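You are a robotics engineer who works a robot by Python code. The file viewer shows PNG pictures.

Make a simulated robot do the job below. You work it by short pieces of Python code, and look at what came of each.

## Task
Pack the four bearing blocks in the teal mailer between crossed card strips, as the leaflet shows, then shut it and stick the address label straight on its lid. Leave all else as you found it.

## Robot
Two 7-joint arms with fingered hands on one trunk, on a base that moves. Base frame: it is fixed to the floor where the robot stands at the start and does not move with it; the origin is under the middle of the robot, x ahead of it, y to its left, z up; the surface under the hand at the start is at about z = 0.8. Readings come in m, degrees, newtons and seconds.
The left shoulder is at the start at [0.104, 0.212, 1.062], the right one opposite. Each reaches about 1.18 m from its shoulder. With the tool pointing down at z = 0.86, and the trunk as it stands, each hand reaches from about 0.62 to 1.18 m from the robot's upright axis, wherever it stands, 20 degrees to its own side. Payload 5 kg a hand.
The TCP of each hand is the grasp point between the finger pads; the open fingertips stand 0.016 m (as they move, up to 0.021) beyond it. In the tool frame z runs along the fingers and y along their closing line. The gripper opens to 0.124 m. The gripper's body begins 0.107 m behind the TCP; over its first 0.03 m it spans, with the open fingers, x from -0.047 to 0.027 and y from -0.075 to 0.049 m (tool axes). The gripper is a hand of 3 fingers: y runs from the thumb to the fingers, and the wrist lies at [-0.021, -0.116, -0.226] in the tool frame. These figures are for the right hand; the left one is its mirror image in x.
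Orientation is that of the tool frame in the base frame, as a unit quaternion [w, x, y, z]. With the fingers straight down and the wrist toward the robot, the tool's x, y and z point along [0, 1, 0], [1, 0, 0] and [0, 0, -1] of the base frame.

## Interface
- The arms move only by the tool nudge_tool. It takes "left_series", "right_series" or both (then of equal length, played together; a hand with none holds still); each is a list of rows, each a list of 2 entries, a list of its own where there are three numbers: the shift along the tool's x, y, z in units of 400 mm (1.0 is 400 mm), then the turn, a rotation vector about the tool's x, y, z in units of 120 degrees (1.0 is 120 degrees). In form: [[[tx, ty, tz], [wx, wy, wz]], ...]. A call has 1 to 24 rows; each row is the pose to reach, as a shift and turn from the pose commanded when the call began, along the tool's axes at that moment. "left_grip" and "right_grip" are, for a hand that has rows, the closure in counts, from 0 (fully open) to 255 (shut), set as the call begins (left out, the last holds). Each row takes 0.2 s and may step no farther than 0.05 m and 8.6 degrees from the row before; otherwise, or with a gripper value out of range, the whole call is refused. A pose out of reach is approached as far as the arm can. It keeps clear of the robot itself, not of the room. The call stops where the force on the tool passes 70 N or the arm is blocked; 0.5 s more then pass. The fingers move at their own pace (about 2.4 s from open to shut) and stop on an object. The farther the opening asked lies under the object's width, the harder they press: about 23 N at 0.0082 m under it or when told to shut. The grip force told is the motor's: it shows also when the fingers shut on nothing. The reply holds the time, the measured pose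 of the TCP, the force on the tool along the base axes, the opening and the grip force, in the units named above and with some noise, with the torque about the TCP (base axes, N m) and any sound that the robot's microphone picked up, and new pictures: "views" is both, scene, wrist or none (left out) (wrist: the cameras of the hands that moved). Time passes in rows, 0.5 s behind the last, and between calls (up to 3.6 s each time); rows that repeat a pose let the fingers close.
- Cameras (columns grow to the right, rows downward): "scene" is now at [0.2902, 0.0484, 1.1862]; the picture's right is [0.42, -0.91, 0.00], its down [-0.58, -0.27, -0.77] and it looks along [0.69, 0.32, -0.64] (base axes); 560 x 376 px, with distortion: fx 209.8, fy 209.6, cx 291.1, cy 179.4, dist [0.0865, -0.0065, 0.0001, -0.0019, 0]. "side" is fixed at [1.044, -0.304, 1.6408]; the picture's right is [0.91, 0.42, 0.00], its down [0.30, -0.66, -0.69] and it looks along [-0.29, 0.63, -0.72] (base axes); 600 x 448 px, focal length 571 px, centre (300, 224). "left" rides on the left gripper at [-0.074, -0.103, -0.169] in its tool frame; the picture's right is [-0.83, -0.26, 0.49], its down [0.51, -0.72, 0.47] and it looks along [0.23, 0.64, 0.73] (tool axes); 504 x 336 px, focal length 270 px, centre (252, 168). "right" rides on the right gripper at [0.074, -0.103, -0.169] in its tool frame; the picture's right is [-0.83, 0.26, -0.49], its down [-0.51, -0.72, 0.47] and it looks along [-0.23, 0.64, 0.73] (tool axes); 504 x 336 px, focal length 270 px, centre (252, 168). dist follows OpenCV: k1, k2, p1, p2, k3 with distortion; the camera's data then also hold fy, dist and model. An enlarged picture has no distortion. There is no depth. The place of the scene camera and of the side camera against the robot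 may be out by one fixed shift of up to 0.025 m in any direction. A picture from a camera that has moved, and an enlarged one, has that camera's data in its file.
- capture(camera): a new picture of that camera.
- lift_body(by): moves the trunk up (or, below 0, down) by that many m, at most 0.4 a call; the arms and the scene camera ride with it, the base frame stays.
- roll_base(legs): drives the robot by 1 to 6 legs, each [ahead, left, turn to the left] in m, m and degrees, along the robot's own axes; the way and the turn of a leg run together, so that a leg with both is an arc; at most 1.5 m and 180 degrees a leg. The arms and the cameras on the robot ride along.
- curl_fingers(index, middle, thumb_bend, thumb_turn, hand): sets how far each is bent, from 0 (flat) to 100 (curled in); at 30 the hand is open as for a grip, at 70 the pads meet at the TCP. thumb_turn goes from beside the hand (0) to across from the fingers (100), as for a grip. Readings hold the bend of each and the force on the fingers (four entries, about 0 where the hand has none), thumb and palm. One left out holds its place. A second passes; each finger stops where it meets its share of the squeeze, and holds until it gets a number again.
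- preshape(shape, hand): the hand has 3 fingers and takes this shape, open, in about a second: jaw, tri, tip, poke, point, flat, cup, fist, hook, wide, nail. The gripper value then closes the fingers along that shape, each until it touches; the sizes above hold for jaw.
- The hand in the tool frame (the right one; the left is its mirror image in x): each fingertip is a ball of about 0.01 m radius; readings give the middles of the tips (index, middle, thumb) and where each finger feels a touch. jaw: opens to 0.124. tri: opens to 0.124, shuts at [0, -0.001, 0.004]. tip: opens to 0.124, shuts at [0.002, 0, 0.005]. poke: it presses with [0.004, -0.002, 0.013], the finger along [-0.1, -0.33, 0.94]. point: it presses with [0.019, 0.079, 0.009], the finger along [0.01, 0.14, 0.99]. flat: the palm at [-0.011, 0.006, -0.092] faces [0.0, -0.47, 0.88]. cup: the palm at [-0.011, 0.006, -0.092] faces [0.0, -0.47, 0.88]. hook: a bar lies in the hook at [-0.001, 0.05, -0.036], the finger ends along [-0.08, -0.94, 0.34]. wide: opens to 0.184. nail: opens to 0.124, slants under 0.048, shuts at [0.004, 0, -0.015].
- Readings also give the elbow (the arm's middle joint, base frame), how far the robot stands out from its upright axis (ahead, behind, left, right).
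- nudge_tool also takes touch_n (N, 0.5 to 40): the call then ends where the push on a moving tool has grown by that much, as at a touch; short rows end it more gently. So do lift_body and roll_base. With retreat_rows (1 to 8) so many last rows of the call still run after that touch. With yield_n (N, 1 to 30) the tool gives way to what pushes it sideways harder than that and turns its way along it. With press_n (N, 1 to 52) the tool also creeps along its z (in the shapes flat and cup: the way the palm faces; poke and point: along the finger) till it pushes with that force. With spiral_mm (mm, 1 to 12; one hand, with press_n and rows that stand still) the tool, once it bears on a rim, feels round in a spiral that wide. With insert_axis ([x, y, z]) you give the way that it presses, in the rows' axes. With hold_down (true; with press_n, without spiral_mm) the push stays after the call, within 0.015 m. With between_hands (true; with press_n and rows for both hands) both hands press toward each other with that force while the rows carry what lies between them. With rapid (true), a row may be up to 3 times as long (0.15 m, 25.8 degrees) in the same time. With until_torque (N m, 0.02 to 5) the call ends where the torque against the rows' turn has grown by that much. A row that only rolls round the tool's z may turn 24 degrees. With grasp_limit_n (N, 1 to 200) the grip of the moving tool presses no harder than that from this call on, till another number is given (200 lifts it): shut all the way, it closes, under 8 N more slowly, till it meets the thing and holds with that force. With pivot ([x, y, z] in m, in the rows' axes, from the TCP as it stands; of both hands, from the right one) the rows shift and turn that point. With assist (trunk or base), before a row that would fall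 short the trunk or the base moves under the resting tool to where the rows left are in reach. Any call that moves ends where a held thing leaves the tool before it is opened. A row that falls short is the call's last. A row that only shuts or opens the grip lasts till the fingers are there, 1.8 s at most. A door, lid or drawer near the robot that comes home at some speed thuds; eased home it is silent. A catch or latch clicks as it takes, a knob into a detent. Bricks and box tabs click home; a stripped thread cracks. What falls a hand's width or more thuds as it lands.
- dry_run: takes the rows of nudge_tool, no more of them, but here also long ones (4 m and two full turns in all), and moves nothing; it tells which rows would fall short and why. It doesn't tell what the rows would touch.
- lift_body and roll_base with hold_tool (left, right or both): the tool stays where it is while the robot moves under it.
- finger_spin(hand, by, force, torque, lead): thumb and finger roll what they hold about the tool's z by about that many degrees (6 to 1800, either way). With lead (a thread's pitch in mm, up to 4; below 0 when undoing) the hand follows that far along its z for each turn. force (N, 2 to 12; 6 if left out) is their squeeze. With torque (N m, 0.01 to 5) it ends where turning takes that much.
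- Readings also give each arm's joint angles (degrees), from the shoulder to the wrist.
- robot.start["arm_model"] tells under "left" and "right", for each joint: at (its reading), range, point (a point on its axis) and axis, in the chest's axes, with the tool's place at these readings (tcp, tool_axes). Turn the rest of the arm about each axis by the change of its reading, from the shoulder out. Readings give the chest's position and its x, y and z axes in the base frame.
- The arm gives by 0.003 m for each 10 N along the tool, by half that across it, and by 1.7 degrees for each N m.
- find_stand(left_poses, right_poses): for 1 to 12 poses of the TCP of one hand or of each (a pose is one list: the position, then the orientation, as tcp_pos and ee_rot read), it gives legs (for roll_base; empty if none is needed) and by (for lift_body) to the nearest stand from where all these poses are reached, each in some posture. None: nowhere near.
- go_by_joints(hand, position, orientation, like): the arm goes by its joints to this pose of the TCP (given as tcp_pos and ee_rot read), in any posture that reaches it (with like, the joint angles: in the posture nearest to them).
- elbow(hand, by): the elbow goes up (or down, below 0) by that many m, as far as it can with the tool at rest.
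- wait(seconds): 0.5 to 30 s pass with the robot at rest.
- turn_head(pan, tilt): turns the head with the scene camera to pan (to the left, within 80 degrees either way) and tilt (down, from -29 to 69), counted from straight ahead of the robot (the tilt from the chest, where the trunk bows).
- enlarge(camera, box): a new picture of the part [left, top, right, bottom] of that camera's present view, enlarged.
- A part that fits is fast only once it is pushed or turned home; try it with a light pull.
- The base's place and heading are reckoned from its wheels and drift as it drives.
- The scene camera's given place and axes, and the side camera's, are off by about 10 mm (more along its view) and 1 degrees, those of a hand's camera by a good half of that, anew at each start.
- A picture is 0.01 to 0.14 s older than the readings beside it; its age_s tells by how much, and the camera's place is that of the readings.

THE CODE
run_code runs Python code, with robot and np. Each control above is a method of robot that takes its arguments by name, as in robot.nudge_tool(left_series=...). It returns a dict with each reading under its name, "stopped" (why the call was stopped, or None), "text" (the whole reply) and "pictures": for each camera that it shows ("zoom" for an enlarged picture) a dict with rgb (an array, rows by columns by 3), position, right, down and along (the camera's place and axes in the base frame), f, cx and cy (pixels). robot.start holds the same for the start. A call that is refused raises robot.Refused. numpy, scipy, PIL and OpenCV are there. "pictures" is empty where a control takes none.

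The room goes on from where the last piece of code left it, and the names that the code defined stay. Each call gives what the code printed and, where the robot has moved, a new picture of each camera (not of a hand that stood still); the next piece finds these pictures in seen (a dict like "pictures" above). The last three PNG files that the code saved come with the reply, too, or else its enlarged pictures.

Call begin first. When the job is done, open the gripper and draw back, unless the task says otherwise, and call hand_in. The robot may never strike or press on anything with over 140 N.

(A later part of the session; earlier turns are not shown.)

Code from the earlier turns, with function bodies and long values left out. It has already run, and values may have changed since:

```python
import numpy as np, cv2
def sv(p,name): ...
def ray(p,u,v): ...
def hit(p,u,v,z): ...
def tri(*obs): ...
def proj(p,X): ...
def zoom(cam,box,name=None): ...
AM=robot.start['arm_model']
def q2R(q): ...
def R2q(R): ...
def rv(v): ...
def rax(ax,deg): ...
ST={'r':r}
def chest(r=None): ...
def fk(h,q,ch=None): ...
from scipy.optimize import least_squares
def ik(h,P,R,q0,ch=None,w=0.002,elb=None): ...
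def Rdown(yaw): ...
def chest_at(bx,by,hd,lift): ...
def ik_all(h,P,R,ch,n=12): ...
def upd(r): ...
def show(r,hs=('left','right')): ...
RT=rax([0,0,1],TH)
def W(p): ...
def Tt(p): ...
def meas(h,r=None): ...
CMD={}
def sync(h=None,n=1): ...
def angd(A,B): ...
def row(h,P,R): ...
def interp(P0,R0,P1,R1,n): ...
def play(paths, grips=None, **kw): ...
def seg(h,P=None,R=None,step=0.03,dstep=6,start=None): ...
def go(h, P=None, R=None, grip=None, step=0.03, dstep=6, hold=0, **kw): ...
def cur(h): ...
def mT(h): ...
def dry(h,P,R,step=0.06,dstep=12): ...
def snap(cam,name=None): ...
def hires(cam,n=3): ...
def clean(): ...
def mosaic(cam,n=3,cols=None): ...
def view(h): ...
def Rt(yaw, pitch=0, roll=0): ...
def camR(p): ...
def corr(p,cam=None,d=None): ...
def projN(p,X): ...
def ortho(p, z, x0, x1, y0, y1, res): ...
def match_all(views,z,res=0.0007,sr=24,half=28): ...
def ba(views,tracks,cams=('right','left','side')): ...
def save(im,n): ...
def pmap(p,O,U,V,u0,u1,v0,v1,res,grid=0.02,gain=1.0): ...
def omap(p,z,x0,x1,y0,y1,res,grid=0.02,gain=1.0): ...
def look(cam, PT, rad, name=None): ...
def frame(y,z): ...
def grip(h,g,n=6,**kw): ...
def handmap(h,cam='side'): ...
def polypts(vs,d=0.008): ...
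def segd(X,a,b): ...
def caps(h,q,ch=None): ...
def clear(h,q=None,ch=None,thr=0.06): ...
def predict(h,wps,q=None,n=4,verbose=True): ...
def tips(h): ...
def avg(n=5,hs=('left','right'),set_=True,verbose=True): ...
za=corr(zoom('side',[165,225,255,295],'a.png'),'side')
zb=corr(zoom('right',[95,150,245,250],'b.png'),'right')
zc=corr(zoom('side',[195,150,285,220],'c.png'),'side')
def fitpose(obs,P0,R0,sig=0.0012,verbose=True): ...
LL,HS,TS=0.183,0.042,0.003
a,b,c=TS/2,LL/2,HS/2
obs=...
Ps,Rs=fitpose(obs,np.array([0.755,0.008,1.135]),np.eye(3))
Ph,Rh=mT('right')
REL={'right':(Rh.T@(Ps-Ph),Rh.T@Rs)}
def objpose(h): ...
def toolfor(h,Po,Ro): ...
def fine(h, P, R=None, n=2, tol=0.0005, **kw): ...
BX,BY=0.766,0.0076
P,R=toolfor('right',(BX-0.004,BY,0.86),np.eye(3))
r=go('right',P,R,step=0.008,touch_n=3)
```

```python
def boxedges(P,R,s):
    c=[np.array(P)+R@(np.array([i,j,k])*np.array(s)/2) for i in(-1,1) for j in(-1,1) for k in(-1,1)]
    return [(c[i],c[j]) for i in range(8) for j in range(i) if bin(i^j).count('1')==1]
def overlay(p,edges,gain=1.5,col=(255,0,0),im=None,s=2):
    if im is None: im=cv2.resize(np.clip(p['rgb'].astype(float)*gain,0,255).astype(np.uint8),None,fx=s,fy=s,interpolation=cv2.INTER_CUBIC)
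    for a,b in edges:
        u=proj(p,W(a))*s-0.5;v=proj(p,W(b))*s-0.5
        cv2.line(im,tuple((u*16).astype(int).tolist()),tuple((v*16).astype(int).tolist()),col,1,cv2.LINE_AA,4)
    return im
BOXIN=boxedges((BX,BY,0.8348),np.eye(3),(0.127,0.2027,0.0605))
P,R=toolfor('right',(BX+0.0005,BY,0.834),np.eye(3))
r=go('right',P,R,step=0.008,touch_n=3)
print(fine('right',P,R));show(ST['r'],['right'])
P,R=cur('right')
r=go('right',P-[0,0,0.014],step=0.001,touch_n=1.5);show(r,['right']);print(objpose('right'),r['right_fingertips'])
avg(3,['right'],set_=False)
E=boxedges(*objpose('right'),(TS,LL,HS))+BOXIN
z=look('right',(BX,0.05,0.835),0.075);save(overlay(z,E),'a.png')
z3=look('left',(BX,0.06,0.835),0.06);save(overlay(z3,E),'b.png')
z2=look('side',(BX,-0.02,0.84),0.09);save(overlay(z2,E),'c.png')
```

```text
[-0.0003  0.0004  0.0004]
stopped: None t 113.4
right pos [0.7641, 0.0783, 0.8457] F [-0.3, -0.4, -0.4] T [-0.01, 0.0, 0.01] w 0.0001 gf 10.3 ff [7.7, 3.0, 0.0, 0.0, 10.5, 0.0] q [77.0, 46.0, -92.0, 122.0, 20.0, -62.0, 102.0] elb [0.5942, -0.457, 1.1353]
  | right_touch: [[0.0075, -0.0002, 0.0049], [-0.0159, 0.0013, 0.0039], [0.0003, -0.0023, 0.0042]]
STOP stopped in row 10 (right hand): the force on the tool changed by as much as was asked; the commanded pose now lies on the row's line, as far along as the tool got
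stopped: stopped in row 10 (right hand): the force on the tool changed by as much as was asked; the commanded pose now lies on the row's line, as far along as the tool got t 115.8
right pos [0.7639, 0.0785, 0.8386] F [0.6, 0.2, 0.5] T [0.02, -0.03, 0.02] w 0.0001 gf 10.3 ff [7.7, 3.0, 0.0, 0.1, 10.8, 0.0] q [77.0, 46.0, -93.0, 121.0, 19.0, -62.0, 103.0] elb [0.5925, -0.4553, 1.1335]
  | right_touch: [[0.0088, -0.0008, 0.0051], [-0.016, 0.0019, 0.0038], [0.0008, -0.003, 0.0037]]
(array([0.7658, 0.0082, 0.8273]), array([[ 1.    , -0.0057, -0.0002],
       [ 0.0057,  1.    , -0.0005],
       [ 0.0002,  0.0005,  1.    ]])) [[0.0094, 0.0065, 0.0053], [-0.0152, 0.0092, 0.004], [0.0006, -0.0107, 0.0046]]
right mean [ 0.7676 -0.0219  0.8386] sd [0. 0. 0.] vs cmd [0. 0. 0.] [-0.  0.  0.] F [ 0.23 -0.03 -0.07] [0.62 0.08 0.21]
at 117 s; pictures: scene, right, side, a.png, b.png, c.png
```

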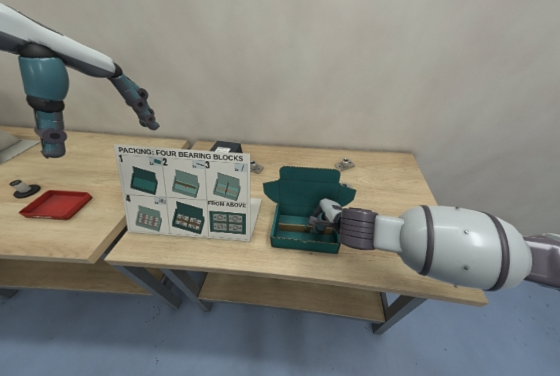

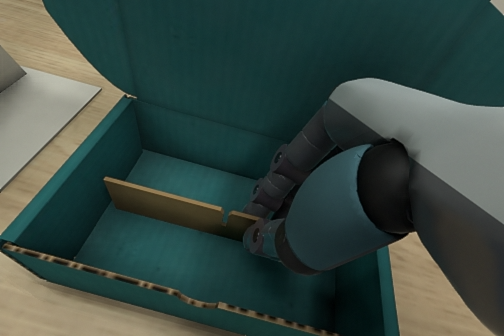

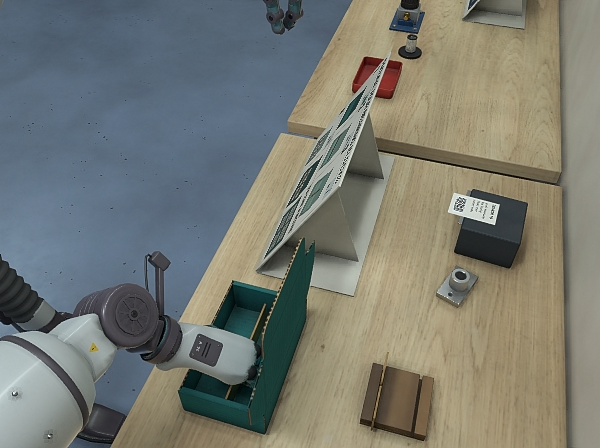

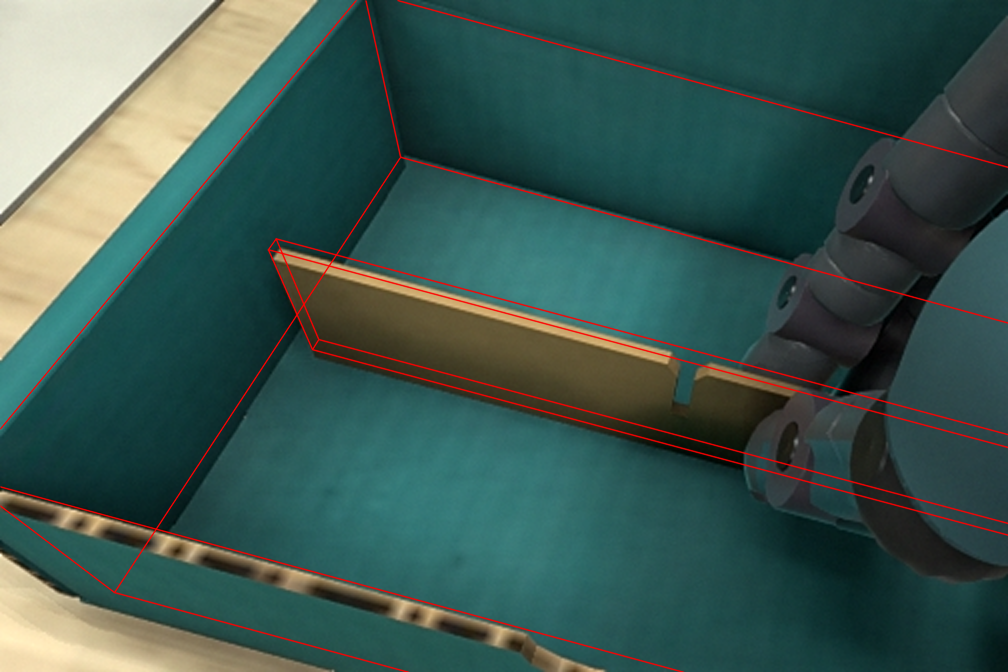

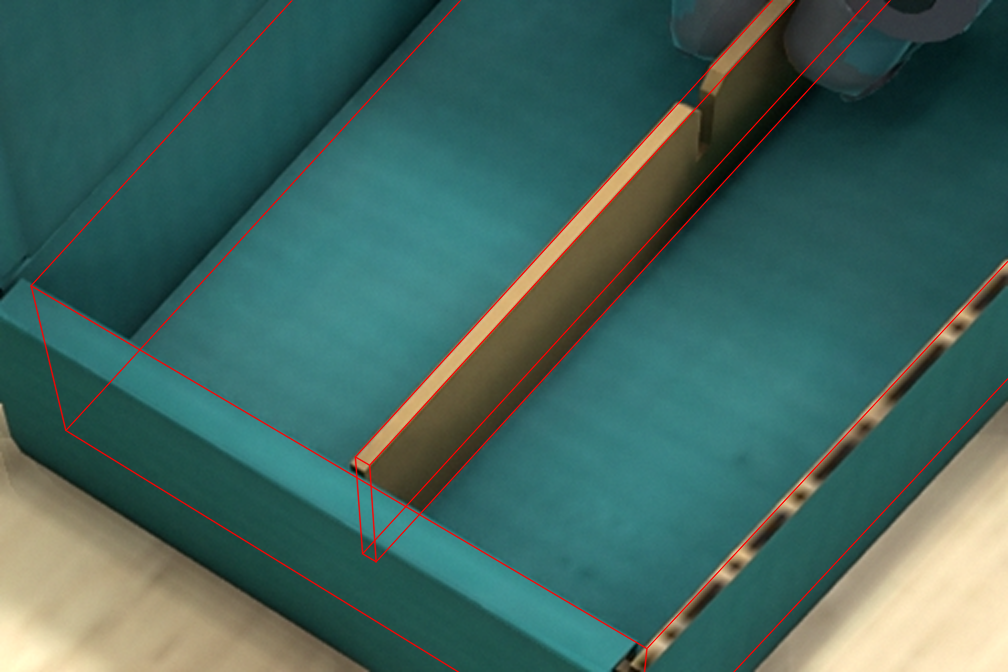

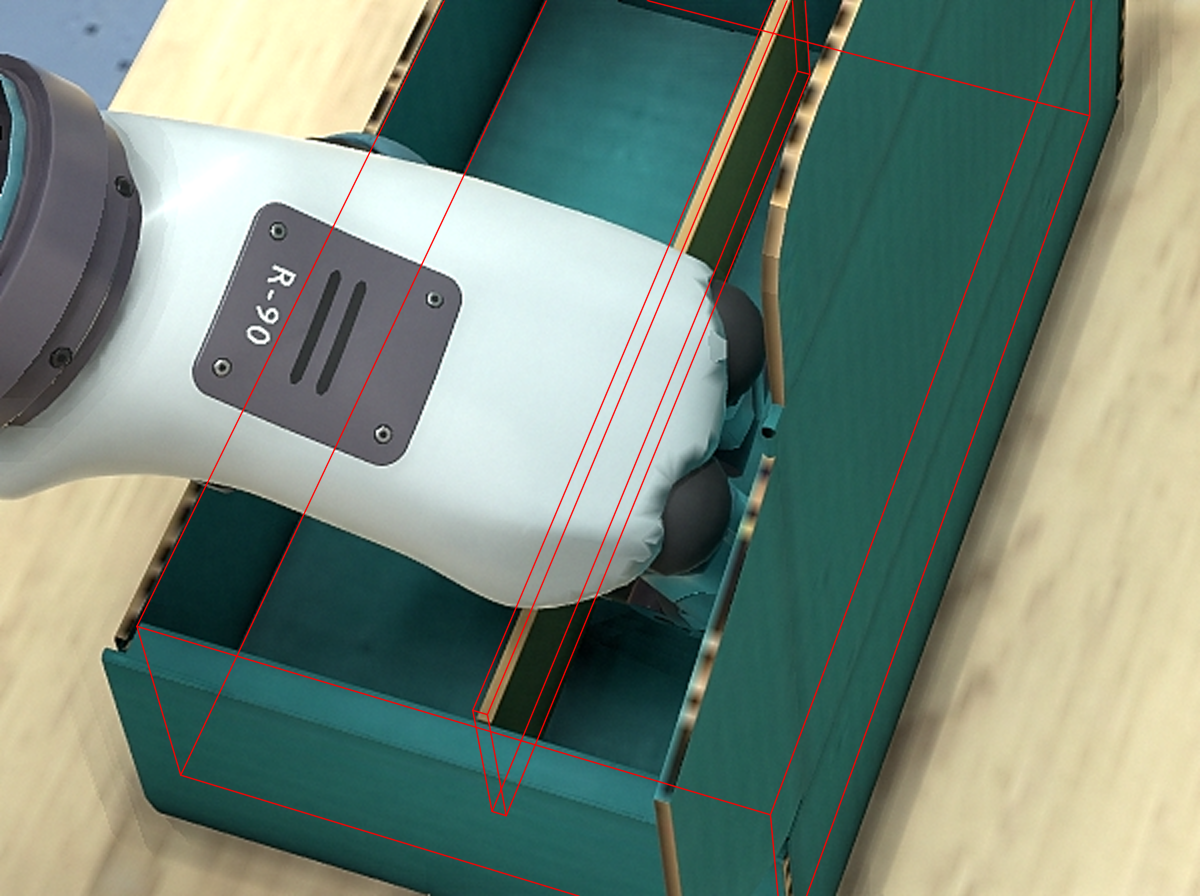

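```python
def fmean(h,n=3):
    rs=[upd(robot.wait(seconds=0.5)) for _ in range(n)]
    return Tt(np.mean([r[h+'_force'] for r in rs],0)),Tt(np.mean([r[h+'_wrist_torque'] for r in rs],0))
for i in range(5):
    P,R=cur('right');r=go('right',P+[0.0002,0,-0.0008],hold=1)
    F,T=fmean('right',2);print(mT('right')[0],F.round(2),T.round(3))
    if F[2]>0.9:break
```

```text
[ 0.7679 -0.0219  0.8383] [-0.25 -0.02  3.  ] [ 0.017  0.013 -0.01 ]
at 119 s; pictures: scene, side
```

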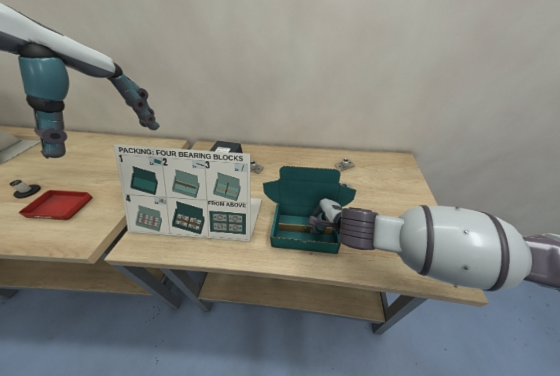

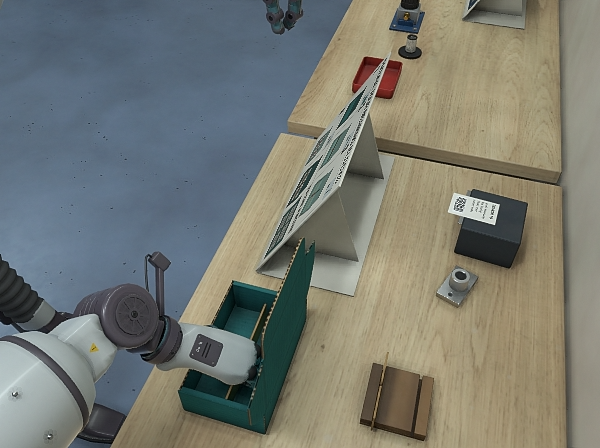

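```python
P,R=cur('right');r=go('right',P+[0,0,0.0005],hold=1);print(fmean('right',2))
r=grip('right',255,n=4,grasp_limit_n=3);show(r,['right'])
r=grip('right',231,n=6);show(r,['right']);print(r['right_fingertips'])
upd(robot.wait(seconds=1))
z=look('right',(BX,0.04,0.835),0.075);save(overlay(z,E[:12]),'a.png')
z3=look('left',(BX,0.03,0.835),0.07);save(overlay(z3,E[:12]),'b.png')
```

```text
(array([-0.0131, -0.0991,  2.35  ]), array([0.0145, 0.0334, 0.03  ]))
stopped: None t 121.9
right pos [0.7643, 0.0783, 0.8382] F [-0.1, 0.5, 3.1] T [-0.01, -0.02, -0.03] w 0.0001 gf 2.7 ff [3.4, 1.2, 0.1, 0.1, 4.7, 0.1] q [77.0, 46.0, -92.0, 121.0, 19.0, -62.0, 103.0] elb [0.5945, -0.4532, 1.1384]
  | right_touch: [[0.0077, -0.0009, 0.0058], [-0.0159, 0.0017, 0.0045], [0.0014, -0.0016, 0.0041]]
stopped: None t 124.0
right pos [0.7631, 0.0788, 0.8375] F [0.9, -0.4, 0.6] T [-0.03, 0.02, -0.01] w 0.0116 gf 0.1 ff [0.0, 0.1, 0.1, 0.0, 0.0, 0.0] q [77.0, 46.0, -92.0, 121.0, 19.0, -62.0, 103.0] elb [0.5945, -0.4532, 1.1384]
[[0.0094, 0.0147, 0.0055], [-0.0151, 0.0159, 0.0044], [-0.0006, -0.0164, 0.0039]]
at 125 s; pictures: scene, right, side, a.png, b.png
```

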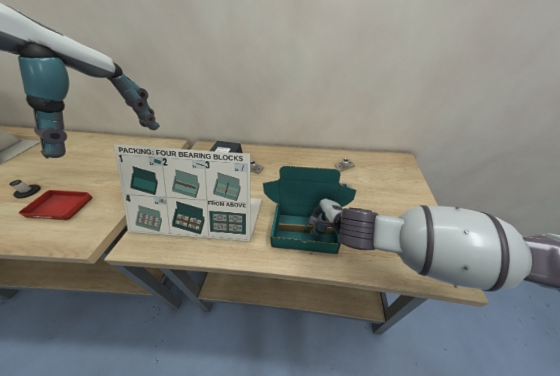

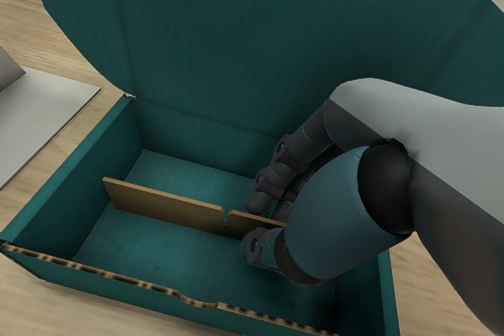

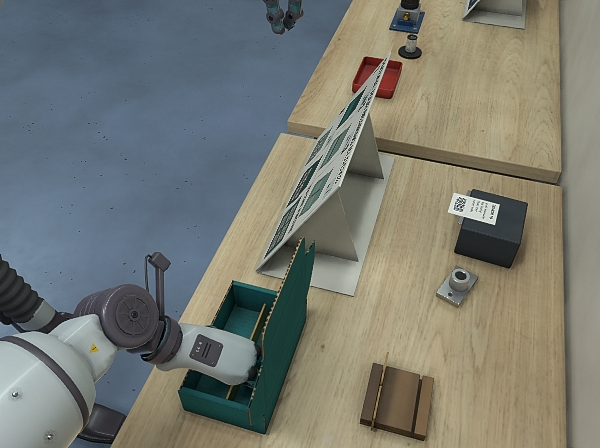

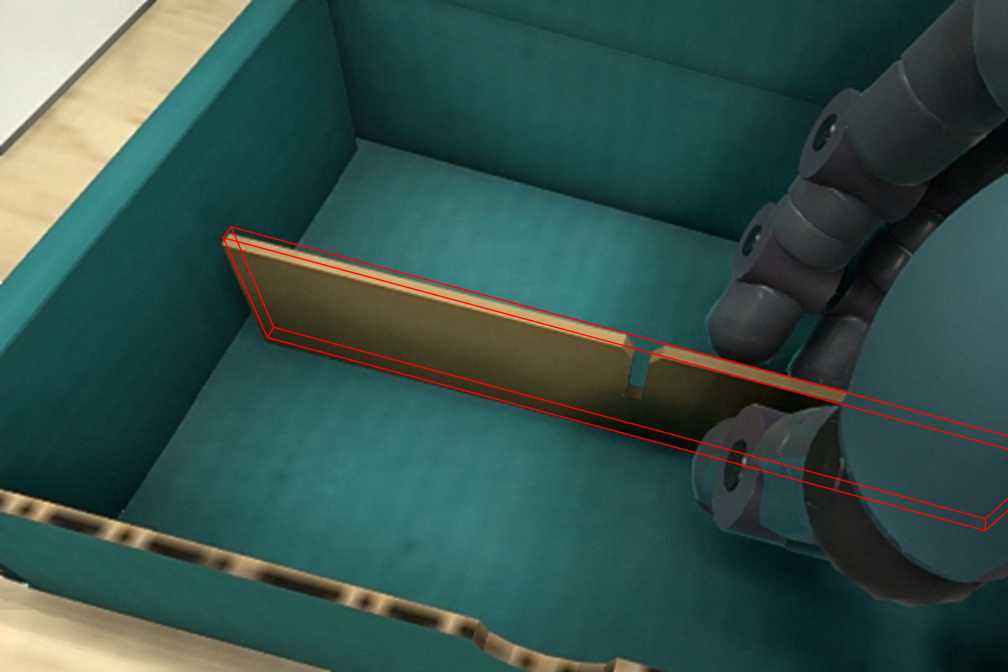

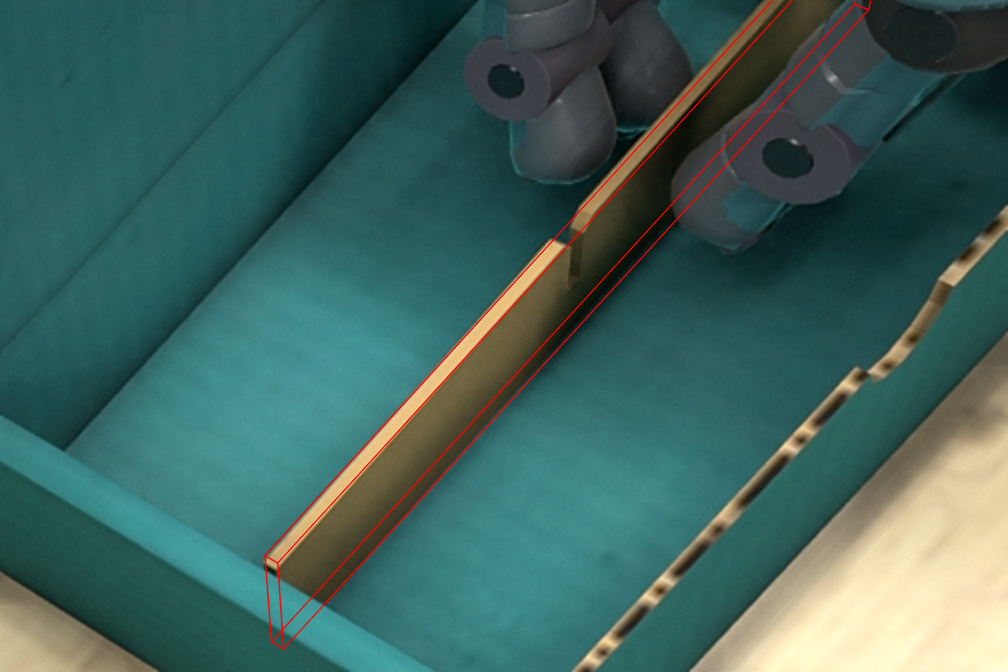

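```python
print(tips('right'))
P,R=cur('right');r=go('right',P+[0,0,0.03],step=0.005)
r=go('right',P+[-0.015,0,0.10],step=0.015)
r=go('right',(0.74,-0.05,1.13),step=0.03);show(r,['right'])
RS=Rt(0,0,45)
predict('right',[((0.85,-0.15,1.16),RS),((0.988,-0.08,1.13),RS),((0.988,-0.06,0.95),RS),((0.988,-0.034,0.88),RS),((0.988,-0.034,0.842),RS)])
RS=Rt(0,0,38)
predict('right',[((0.85,-0.15,1.16),RS),((0.988,-0.08,1.13),RS),((0.988,-0.06,0.95),RS),((0.988,-0.034,0.88),RS),((0.988,-0.034,0.842),RS)])
```

```text
[[ 0.7823 -0.0118  0.8355]
 [ 0.7818 -0.0352  0.8281]
 [ 0.7505 -0.0195  0.8337]]
stopped: None t 129.7
right pos [0.7408, 0.0452, 1.128] F [-1.0, 0.0, -0.4] T [-0.02, 0.01, -0.04] w 0.0116 gf 0.0 ff [0.0, 0.0, 0.1, 0.0, 0.0, 0.1] q [99.0, 54.0, -78.0, 138.0, 53.0, -78.0, 96.0] elb [0.605, -0.4993, 1.2782]
[ 0.85 -0.15  1.16] err 0.000 0.0 [ 92.  69. -73. 120.  76. -39.  70.] elb [ 0.43 -0.64  1.27] []
[ 0.988 -0.08   1.13 ] err 0.000 0.0 [ 93.  50. -75.  99.  75. -39.  65.] elb [ 0.55 -0.55  1.24] []
[ 0.988 -0.06   0.95 ] err 0.000 0.0 [ 81.  46. -79.  93.  65. -27.  66.] elb [ 0.55 -0.53  1.16] []
[ 0.988 -0.034  0.88 ] err 0.000 0.0 [ 77.  42. -79.  88.  60. -23.  68.] elb [ 0.55 -0.5   1.13] [(0.032, 'cam', 'lid'), (0.037, 'fore2', 'lid'), (0.038, 'wrist', 'lid'), (0.048, 'palm', 'lid')]
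[ 0.988 -0.034  0.842] err 0.000 0.0 [ 75.  40. -80.  84.  60. -20.  66.] elb [ 0.55 -0.49  1.11] [(0.024, 'fore2', 'lid'), (0.03, 'cam', 'lid'), (0.032, 'wrist', 'lid'), (0.046, 'palm', 'lid')]
[ 0.85 -0.15  1.16] err 0.000 0.0 [ 94.  67. -73. 121.  73. -47.  71.] elb [ 0.44 -0.63  1.28] []
[ 0.988 -0.08   1.13 ] err 0.000 0.0 [ 95.  49. -75.  99.  71. -46.  66.] elb [ 0.56 -0.55  1.25] []
[ 0.988 -0.06   0.95 ] err 0.000 0.0 [ 83.  45. -79.  94.  59. -34.  69.] elb [ 0.56 -0.52  1.17] []
[ 0.988 -0.034  0.88 ] err 0.000 0.0 [ 78.  41. -80.  89.  53. -30.  71.] elb [ 0.56 -0.49  1.13] [(0.025, 'cam', 'lid'), (0.039, 'fore2', 'lid'), (0.039, 'wrist', 'lid'), (0.049, 'palm', 'lid')]
[ 0.988 -0.034  0.842] err 0.000 0.0 [ 76.  39. -80.  86.  52. -27.  70.] elb [ 0.56 -0.48  1.12] [(0.015, 'fore2', 'lid'), (0.023, 'wrist', 'lid'), (0.024, 'cam', 'lid'), (0.04, 'palm', 'lid')]
at 130 s; pictures: scene, right, side
```

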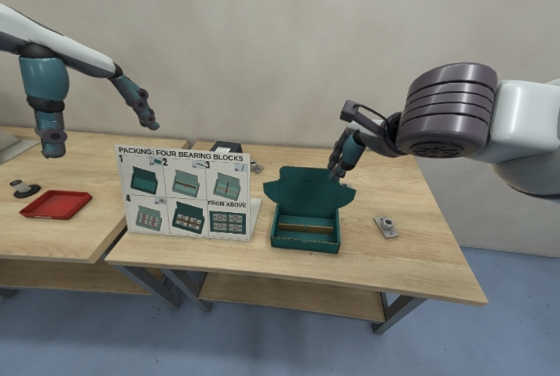

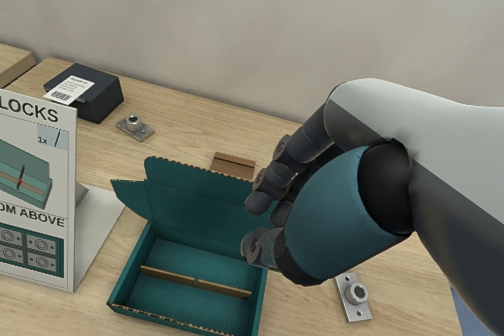

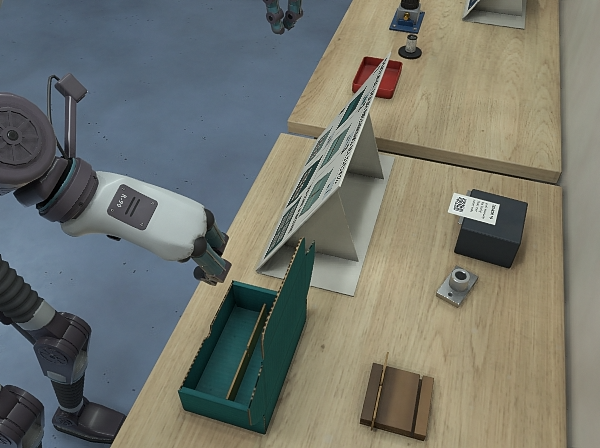

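```python
RS=Rt(0,0,45)
r=go('right',(0.85,-0.15,1.16),RS,grip=215)
r=go('right',(0.992,-0.08,1.13),RS)
r=go('right',(0.992,-0.06,0.95),RS);print(clear('right'))
r=go('right',(0.9885,-0.034,0.88),RS,step=0.012,touch_n=4);show(r,['right']);print(clear('right'))
print(fine('right',np.array((0.9885,-0.034,0.88)),RS));print(tips('right'))
z=look('right',(0.988,0.0,0.85),0.07,'a.png')
save(omap(z,0.8485,0.95,1.02,-0.07,0.08,0.0002,grid=0.01),'b.png')
```

```text
[]
stopped: None t 138.8
right pos [0.986, 0.0942, 0.8787] F [-0.2, 0.5, 0.3] T [0.01, 0.0, 0.01] w 0.0186 gf 0.0 ff [0.0, 0.0, 0.0, 0.1, 0.0, 0.0] q [77.0, 42.0, -80.0, 87.0, 59.0, -23.0, 68.0] elb [0.6124, -0.4203, 1.1269]
[(0.034, 'cam', 'lid'), (0.037, 'fore2', 'lid'), (0.039, 'wrist', 'lid'), (0.05, 'palm', 'lid')]
[ 0.      0.0014 -0.0011]
[[ 1.0077 -0.0221  0.8817]
 [ 1.0075 -0.0398  0.8644]
 [ 0.9669 -0.0296  0.8756]]
at 140 s; pictures: scene, right, side, a.png, b.png
```

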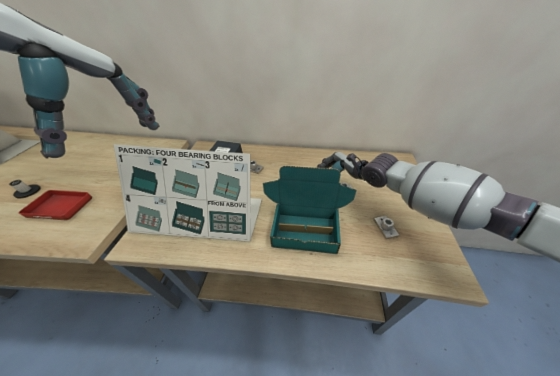

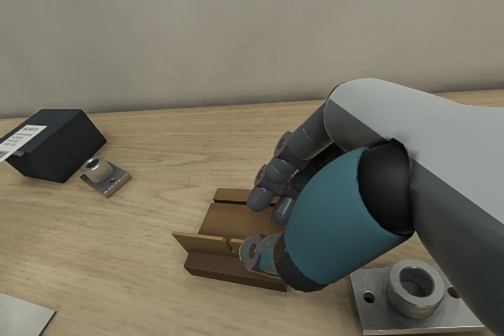

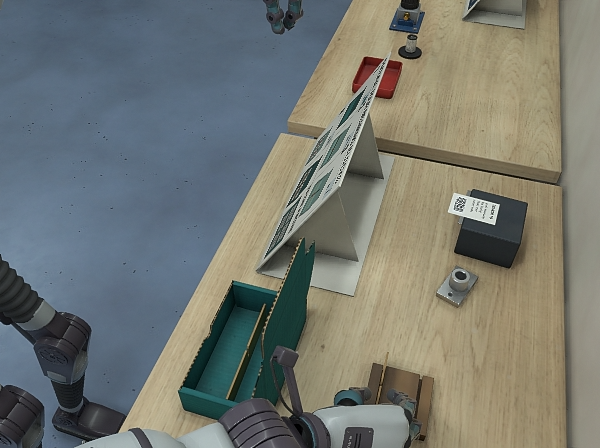

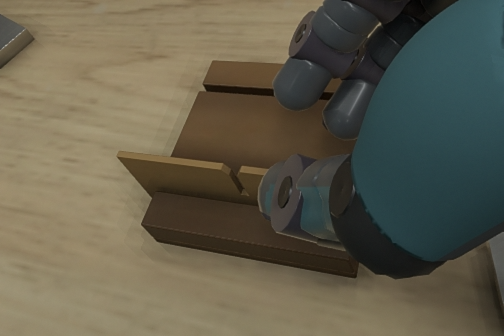

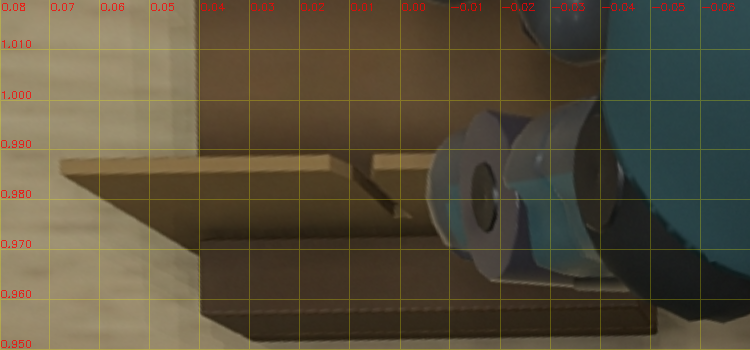

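```python
Pm,_=mT('right');Pc,Rc=cur('right');print(Pm,Pc)
r=go('right',(0.989,-0.0335,0.8425),RS,step=0.008,touch_n=4);show(r,['right']);print(tips('right'))
if not r['stopped']:
    r=grip('right',255,n=8,grasp_limit_n=10);show(r,['right']);print(tips('right'))
    z=look('right',(0.988,0.0,0.84),0.06,'a.png')
    P,R=cur('right')
    r=go('right',P+[0,0,0.03],step=0.006);show(r,['right']);print(r['right_fingertips'])
    z=look('right',(0.988,0.0,0.86),0.06,'b.png')
```

```text
[ 0.9885 -0.0326  0.8789] [ 0.9878 -0.0329  0.8803]
STOP stopped in row 5 (right hand): the force on the tool changed by as much as was asked; the commanded pose now lies on the row's line, as far along as the tool got
stopped: stopped in row 5 (right hand): the force on the tool changed by as much as was asked; the commanded pose now lies on the row's line, as far along as the tool got t 142.2
right pos [0.9855, 0.0965, 0.8464] F [-1.1, 1.8, 2.1] T [0.0, -0.02, 0.03] w 0.0196 gf 0.0 ff [0.0, 2.4, 0.0, 0.1, 0.0, 0.1] q [75.0, 40.0, -80.0, 85.0, 59.0, -20.0, 66.0] elb [0.6122, -0.4126, 1.1136]
  | right_touch: [-, [-0.0213, 0.0162, 0.0151], -]
[[ 1.0089 -0.0227  0.8493]
 [ 1.0082 -0.0413  0.8313]
 [ 0.9681 -0.0297  0.843 ]]
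at 142 s; pictures: scene, right, side
```

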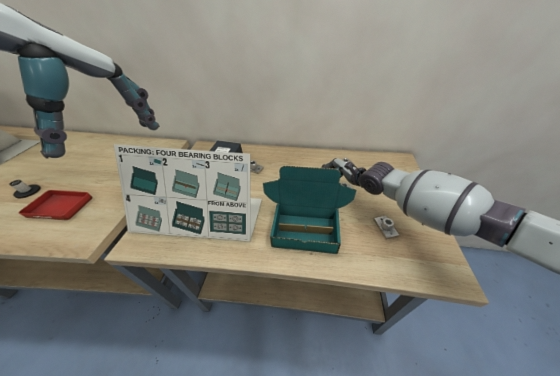

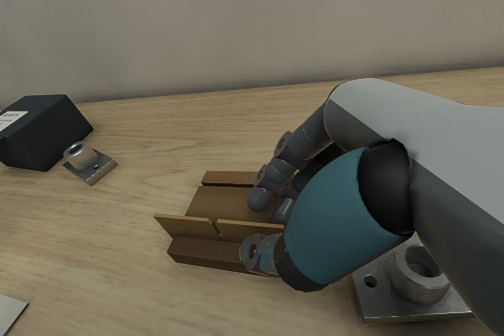

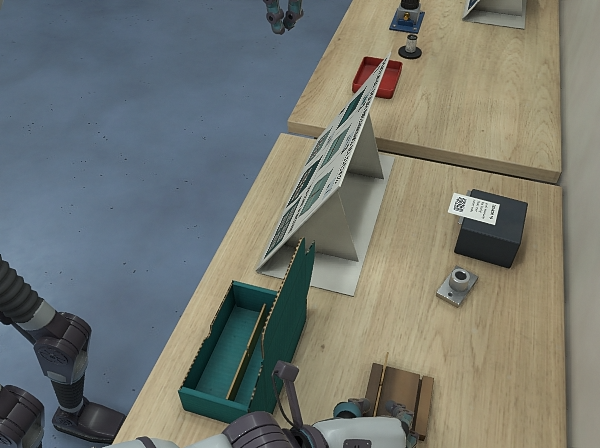

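```python
P,R=cur('right');r=go('right',P+[0,0,0.006],step=0.006)
r=upd(robot.elbow(hand='right',by=0.06));show(r,['right'])
RS=Rt(0,0,35)
predict('right',[((0.989,-0.035,0.845),RS)])
r=go('right',(0.9885,-0.035,0.851),RS,dstep=2,touch_n=4);show(r,['right']);print(clear('right'));print(tips('right'))
z=look('scene',(0.87,-0.14,0.97),0.1,'a.png')
z=look('left',(0.87,-0.14,0.97),0.1,'b.png')
```

```text
stopped: None t 143.8
right pos [0.9856, 0.0955, 0.8506] F [-0.5, 0.0, 0.0] T [0.02, 0.03, -0.02] w 0.0194 gf 0.1 ff [0.0, 0.1, 0.0, 0.1, 0.1, 0.0] q [86.0, 41.0, -97.0, 85.0, 51.0, -13.0, 85.0] elb [0.6426, -0.4126, 1.1725]
[ 0.989 -0.035  0.845] err 0.000 0.0 [ 88.  39. -98.  87.  46. -24.  85.] elb [ 0.59 -0.48  1.18] [(0.017, 'fore2', 'lid'), (0.024, 'wrist', 'lid'), (0.025, 'cam', 'lid'), (0.04, 'palm', 'lid')]
stopped: None t 145.2
right pos [0.9838, 0.0928, 0.8487] F [0.1, 0.1, 0.0] T [0.01, 0.0, -0.03] w 0.0194 gf 0.1 ff [0.0, 0.0, 0.0, 0.0, 0.1, 0.0] q [89.0, 40.0, -98.0, 87.0, 48.0, -24.0, 84.0] elb [0.6488, -0.4052, 1.1849]
[(0.021, 'fore2', 'lid'), (0.026, 'cam', 'lid'), (0.027, 'wrist', 'lid'), (0.042, 'palm', 'lid')]
[[ 1.0067 -0.0257  0.8497]
 [ 1.0078 -0.0462  0.8349]
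 [ 0.9659 -0.0339  0.845 ]]
at 145 s; pictures: scene, right, side, a.png, b.png
```

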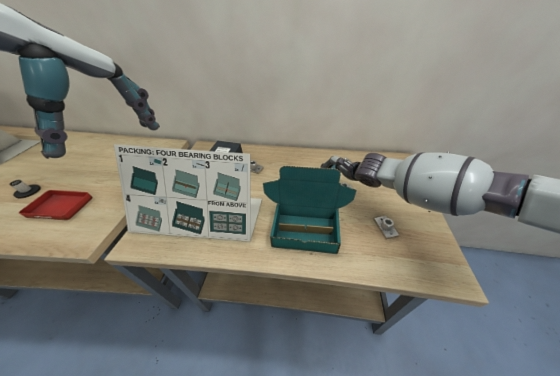

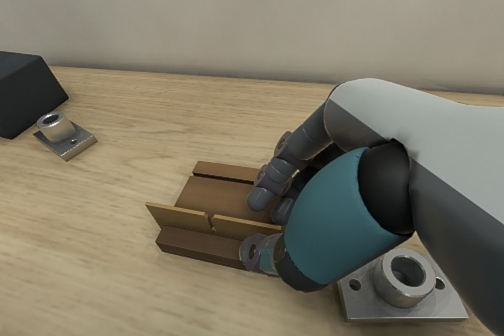

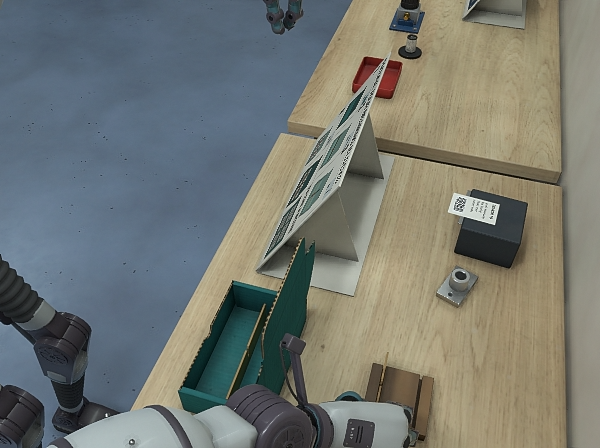

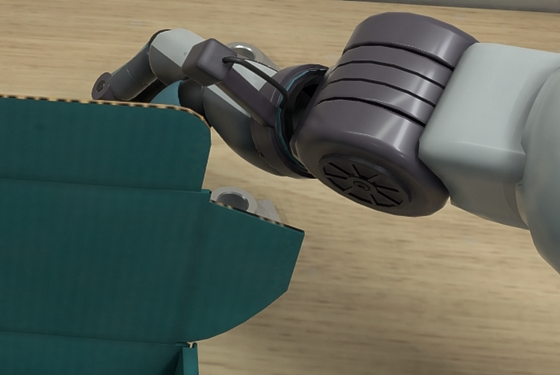

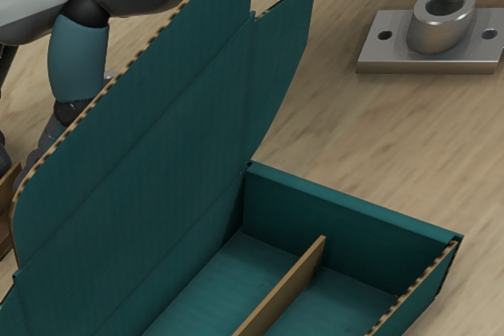

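```python
RS=Rt(0,0,31)
Pm,Rm=mT('right');Pc,Rc=cur('right');off=Pc-Pm;print(off)
r=go('right',np.array((0.989,-0.033,0.8455))+off*0.5,RS,step=0.003,dstep=2,touch_n=4);show(r,['right']);print(clear('right'));t=tips('right');print(t)
if not r['stopped']:
    d=np.array([0.9885-(t[:2,0].mean()+t[2,0])/2,0,0.8325-t[1,2]]);print(d)
    r=go('right',cur('right')[0]+d,step=0.002,touch_n=4);print(tips('right'))
    r=grip('right',255,n=8,grasp_limit_n=10);show(r,['right']);print(tips('right'))
    z=look('right',(0.988,0.0,0.84),0.06,'a.png')
```

```text
[0.001  0.0014 0.0023]
stopped: None t 146.1
right pos [0.9849, 0.0957, 0.8449] F [0.0, -0.3, 0.5] T [0.0, 0.03, -0.01] w 0.0194 gf 0.1 ff [0.0, 0.0, 0.1, 0.0, 0.1, 0.0] q [89.0, 39.0, -97.0, 88.0, 45.0, -28.0, 85.0] elb [0.6508, -0.3945, 1.1849]
[(0.016, 'fore2', 'lid'), (0.024, 'wrist', 'lid'), (0.025, 'cam', 'lid'), (0.04, 'palm', 'lid')]
[[ 1.0082 -0.0229  0.8453]
 [ 1.0094 -0.0442  0.832 ]
 [ 0.9674 -0.0315  0.8409]]
[0.0004 0.     0.0005]
[[ 1.0087 -0.0231  0.8468]
 [ 1.01   -0.0445  0.8335]
 [ 0.9679 -0.0317  0.8424]]
stopped: None t 149.0
right pos [0.9854, 0.0953, 0.8465] F [-0.9, 0.4, 0.9] T [-0.02, 0.01, 0.03] w 0.0 gf 9.8 ff [5.2, 5.0, 0.1, 0.1, 10.3, 0.0] q [89.0, 39.0, -97.0, 87.0, 45.0, -28.0, 85.0] elb [0.6562, -0.3935, 1.1847]
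  | right_touch: [[0.0087, 0.002, 0.0043], [-0.0149, 0.0009, 0.0053], [0.0, -0.0022, 0.0038]]
[[ 0.9985 -0.0248  0.847 ]
 [ 0.9981 -0.0448  0.8331]
 [ 0.9791 -0.0319  0.8428]]
at 149 s; pictures: scene, right, side, a.png
```

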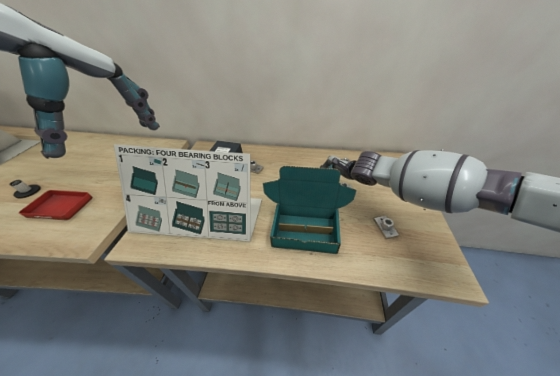

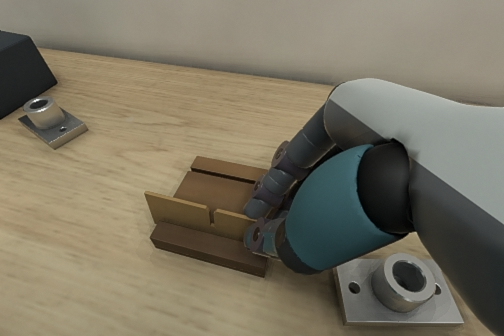

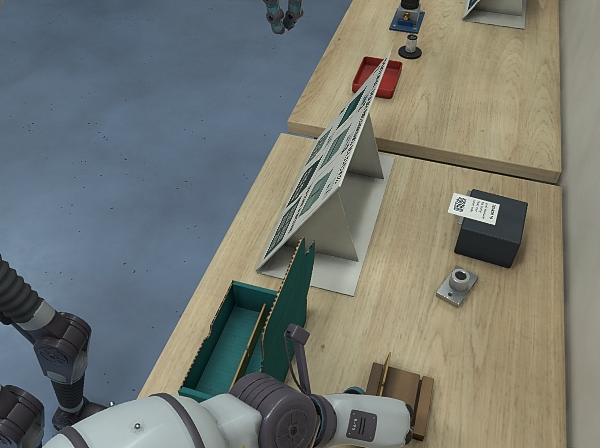

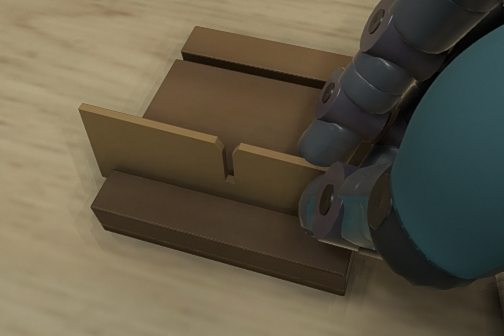

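```python
r=grip('right',228,n=4)
r=go('right',cur('right')[0]+[-0.0003,0.002,-0.0017],step=0.002,touch_n=3);print(tips('right'),r['right_force'])
r=grip('right',255,n=6,grasp_limit_n=10);show(r,['right']);print(tips('right'))
Ph,Rh=mT('right');REL['right']=(Rh.T@(np.array([0.988,0.0098,0.828])-Ph),Rh.T)
P,R=cur('right')
r=go('right',P+[0,0,0.03],step=0.006);show(r,['right']);print(r['right_fingertips'])
LS=0.1155
z=look('right',(0.988,0.0,0.86),0.06);save(overlay(z,boxedges(*objpose('right'),(TS,LS,HS))),'b.png')
```

```text
[[ 1.0051 -0.0227  0.8435]
 [ 1.0068 -0.0431  0.8305]
 [ 0.9711 -0.0302  0.8406]] [0.6, 0.2, 0.3]
stopped: None t 153.3
right pos [0.9854, 0.0987, 0.8451] F [0.0, 1.0, 0.7] T [-0.01, 0.01, 0.04] w 0.0 gf 10.3 ff [5.8, 4.6, 0.0, 0.1, 10.7, 0.0] q [90.0, 38.0, -98.0, 88.0, 45.0, -28.0, 86.0] elb [0.6565, -0.3905, 1.1853]
  | right_touch: [[0.0078, 0.0027, 0.0041], [-0.016, 0.0019, 0.0044], [-0.0006, -0.0006, 0.0054]]
[[ 0.9996 -0.0212  0.8453]
 [ 0.9983 -0.0416  0.8321]
 [ 0.9811 -0.0291  0.8413]]
stopped: None t 154.8
right pos [0.9846, 0.0977, 0.8746] F [0.2, 0.0, 0.0] T [-0.03, 0.03, -0.03] w 0.0 gf 9.8 ff [6.2, 4.2, 0.1, 0.0, 10.3, 0.1] q [92.0, 40.0, -98.0, 90.0, 47.0, -30.0, 85.0] elb [0.6569, -0.404, 1.2045]
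  | right_touch: [[0.0076, 0.0035, 0.0047], [-0.016, 0.0008, 0.004], [-0.0009, -0.0009, 0.004]]
[[0.0083, 0.0098, 0.0048], [-0.016, 0.0084, 0.0054], [-0.0006, -0.0088, 0.0041]]
at 155 s; pictures: scene, right, side, b.png
```

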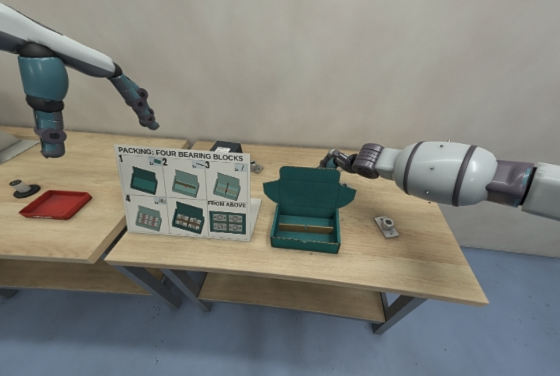

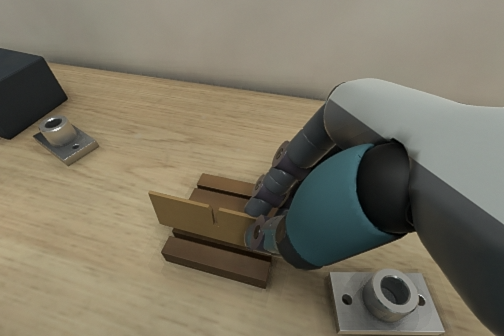

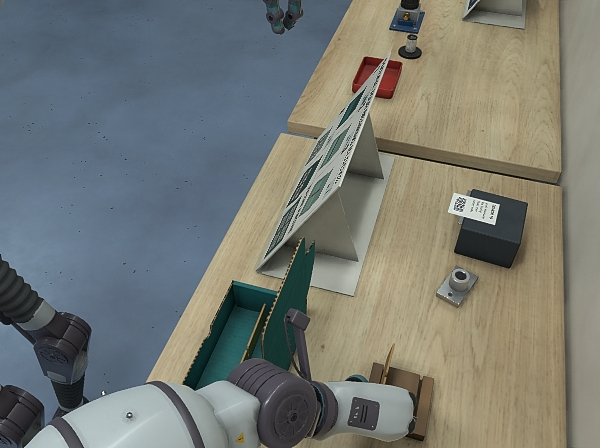

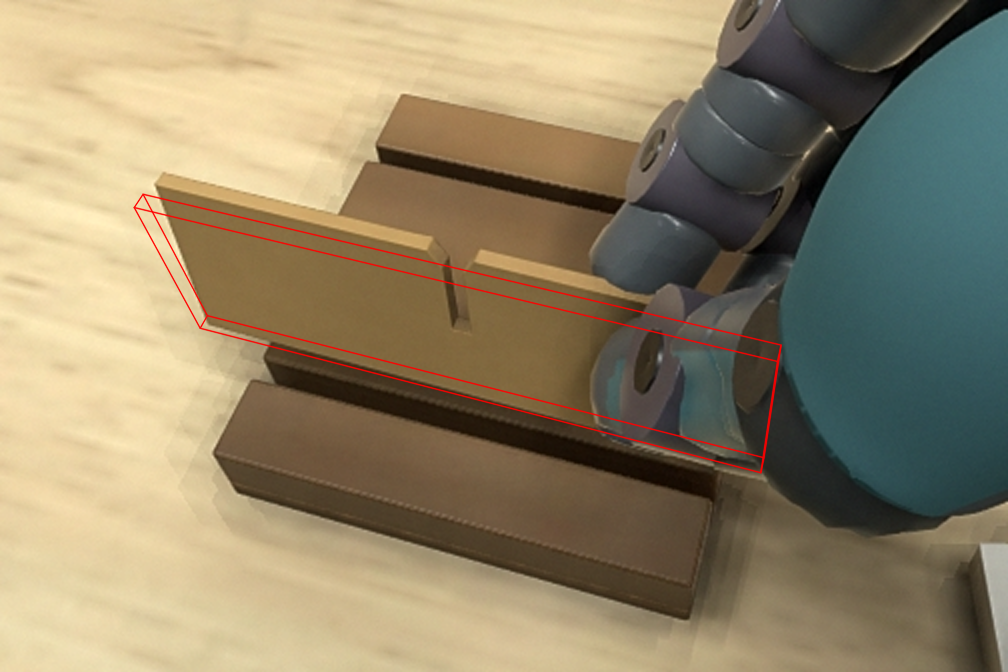

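```python
r=go('right',(0.992,-0.05,0.95),step=0.02)
r=go('right',(0.992,-0.08,1.16),step=0.025)
r=go('right',(0.80,-0.17,1.2),step=0.025);show(r,['right'])
RLo=np.column_stack([[0,-1,0],[1,0,0],[0,0,1.]]);PLo=np.array([0,0.035,-0.0165])
def margin(h,q):
    rg=np.array(AM[h]['range']);return np.minimum(q-rg[:,0],rg[:,1]-q)
def track(h,P,R,q=None,n=6,start=None):
    q=np.array(ST['r'][h+'_joint angles'] if q is None else q);P0,R0=start or CMD[h];m=1e9;em=0
    for p,r_ in interp(P0,R0,W(P),RT@R,n):
        q,e,a,pts=ik(h,p,r_,q);m=min(m,margin(h,q).min());em=max(em,e+a/500)
    return q,m,em,Tt(pts[3])
for Po in [(0.78,-0.12,1.25)]:
  for phi in(0,30,60):
    for th in(60,80,100):
        Ro=rax([0,1,0],phi)@rax([1,0,0],th)
        qr,mr,er,elr=track('right',*toolfor('right',Po,Ro));ql,ml,el,ell=track('left',np.array(Po)+Ro@PLo,Ro@RLo)
        print(phi,th,'R',qr.round(0),round(mr),round(er,3),elr.round(2),'L',ql.round(0),round(ml),round(el,3),ell.round(2),clear('left',ql)[:1],clear('right',qr)[:1])
```

```text
stopped: None t 160.5
right pos [0.8164, -0.0665, 1.1999] F [0.1, -0.2, -0.9] T [-0.02, -0.02, 0.0] w 0.0 gf 10.0 ff [6.5, 4.1, 0.0, 0.0, 10.6, 0.0] q [120.0, 72.0, -94.0, 127.0, 77.0, -50.0, 73.0] elb [0.4866, -0.5942, 1.3516]
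  | right_touch: [[0.0083, 0.003, 0.0039], [-0.0152, 0.002, 0.0049], [-0.0016, 0.0003, 0.0038]]
0 60 R [ 42.  72. -32. 125. 150. -10.  13.] 14 0.0 [ 0.32 -0.66  1.18] L [-65. 142.  57. 125. 118.  63.  70.] 1 0.0 [0.62 0.49 1.34] [] []
0 80 R [ 25.  50. -14. 122. 148. -16.  12.] 16 0.0 [ 0.3  -0.57  1.01] L [-50. 141.  52. 129. 132.  48.  58.] 6 0.0 [0.59 0.5  1.44] [] []
0 100 R [ 20.  28.  -9. 119. 149. -22.  10.] 15 0.0 [ 0.27 -0.43  0.9 ] L [-65. 133.  81. 130.   7. -29. 171.] 1 0.001 [0.57 0.55 1.35] [] []
30 60 R [103.  82. -92. 128. 125. -14.  73.] 16 0.0 [ 0.33 -0.68  1.31] L [-65. 128.  81. 124.  49. -12. 171.] 1 0.082 [0.54 0.57 1.35] [] []
30 80 R [ 108.   81. -109.  133.  106.   14.   97.] 11 0.0 [ 0.34 -0.67  1.31] L [-65. 131.  83. 126.  43. -21. 171.] 1 0.03 [0.56 0.56 1.35] [] []
30 100 R [ 16.  45. -11. 137.  32. -15. 154.] 7 0.0 [ 0.25 -0.54  0.97] L [-59. 134.  81. 124.  60. -26. 151.] 7 0.0 [0.57 0.54 1.39] [] []
60 60 R [113.  80. -94. 126. 123. -37. 105.] 18 0.0 [ 0.34 -0.67  1.32] L [-65. 129.  83. 124.  77. -21. 171.] 1 0.062 [0.55 0.57 1.35] [] []
60 80 R [109.  84. -97. 137.  84. -18. 151.] 7 0.0 [ 0.31 -0.68  1.32] L [-30. 146.  44. 126. 162.  11.  98.] 1 0.0 [0.55 0.46 1.57] [] []
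60 100 R [ 25.  55.  -8. 143.  53. -43. 171.] 1 0.02 [ 0.3  -0.6   1.05] L [-41. 142.  60. 114. 134. -20. 112.] 5 0.0 [0.57 0.49 1.51] [] []
at 160 s; pictures: scene, right, side
```

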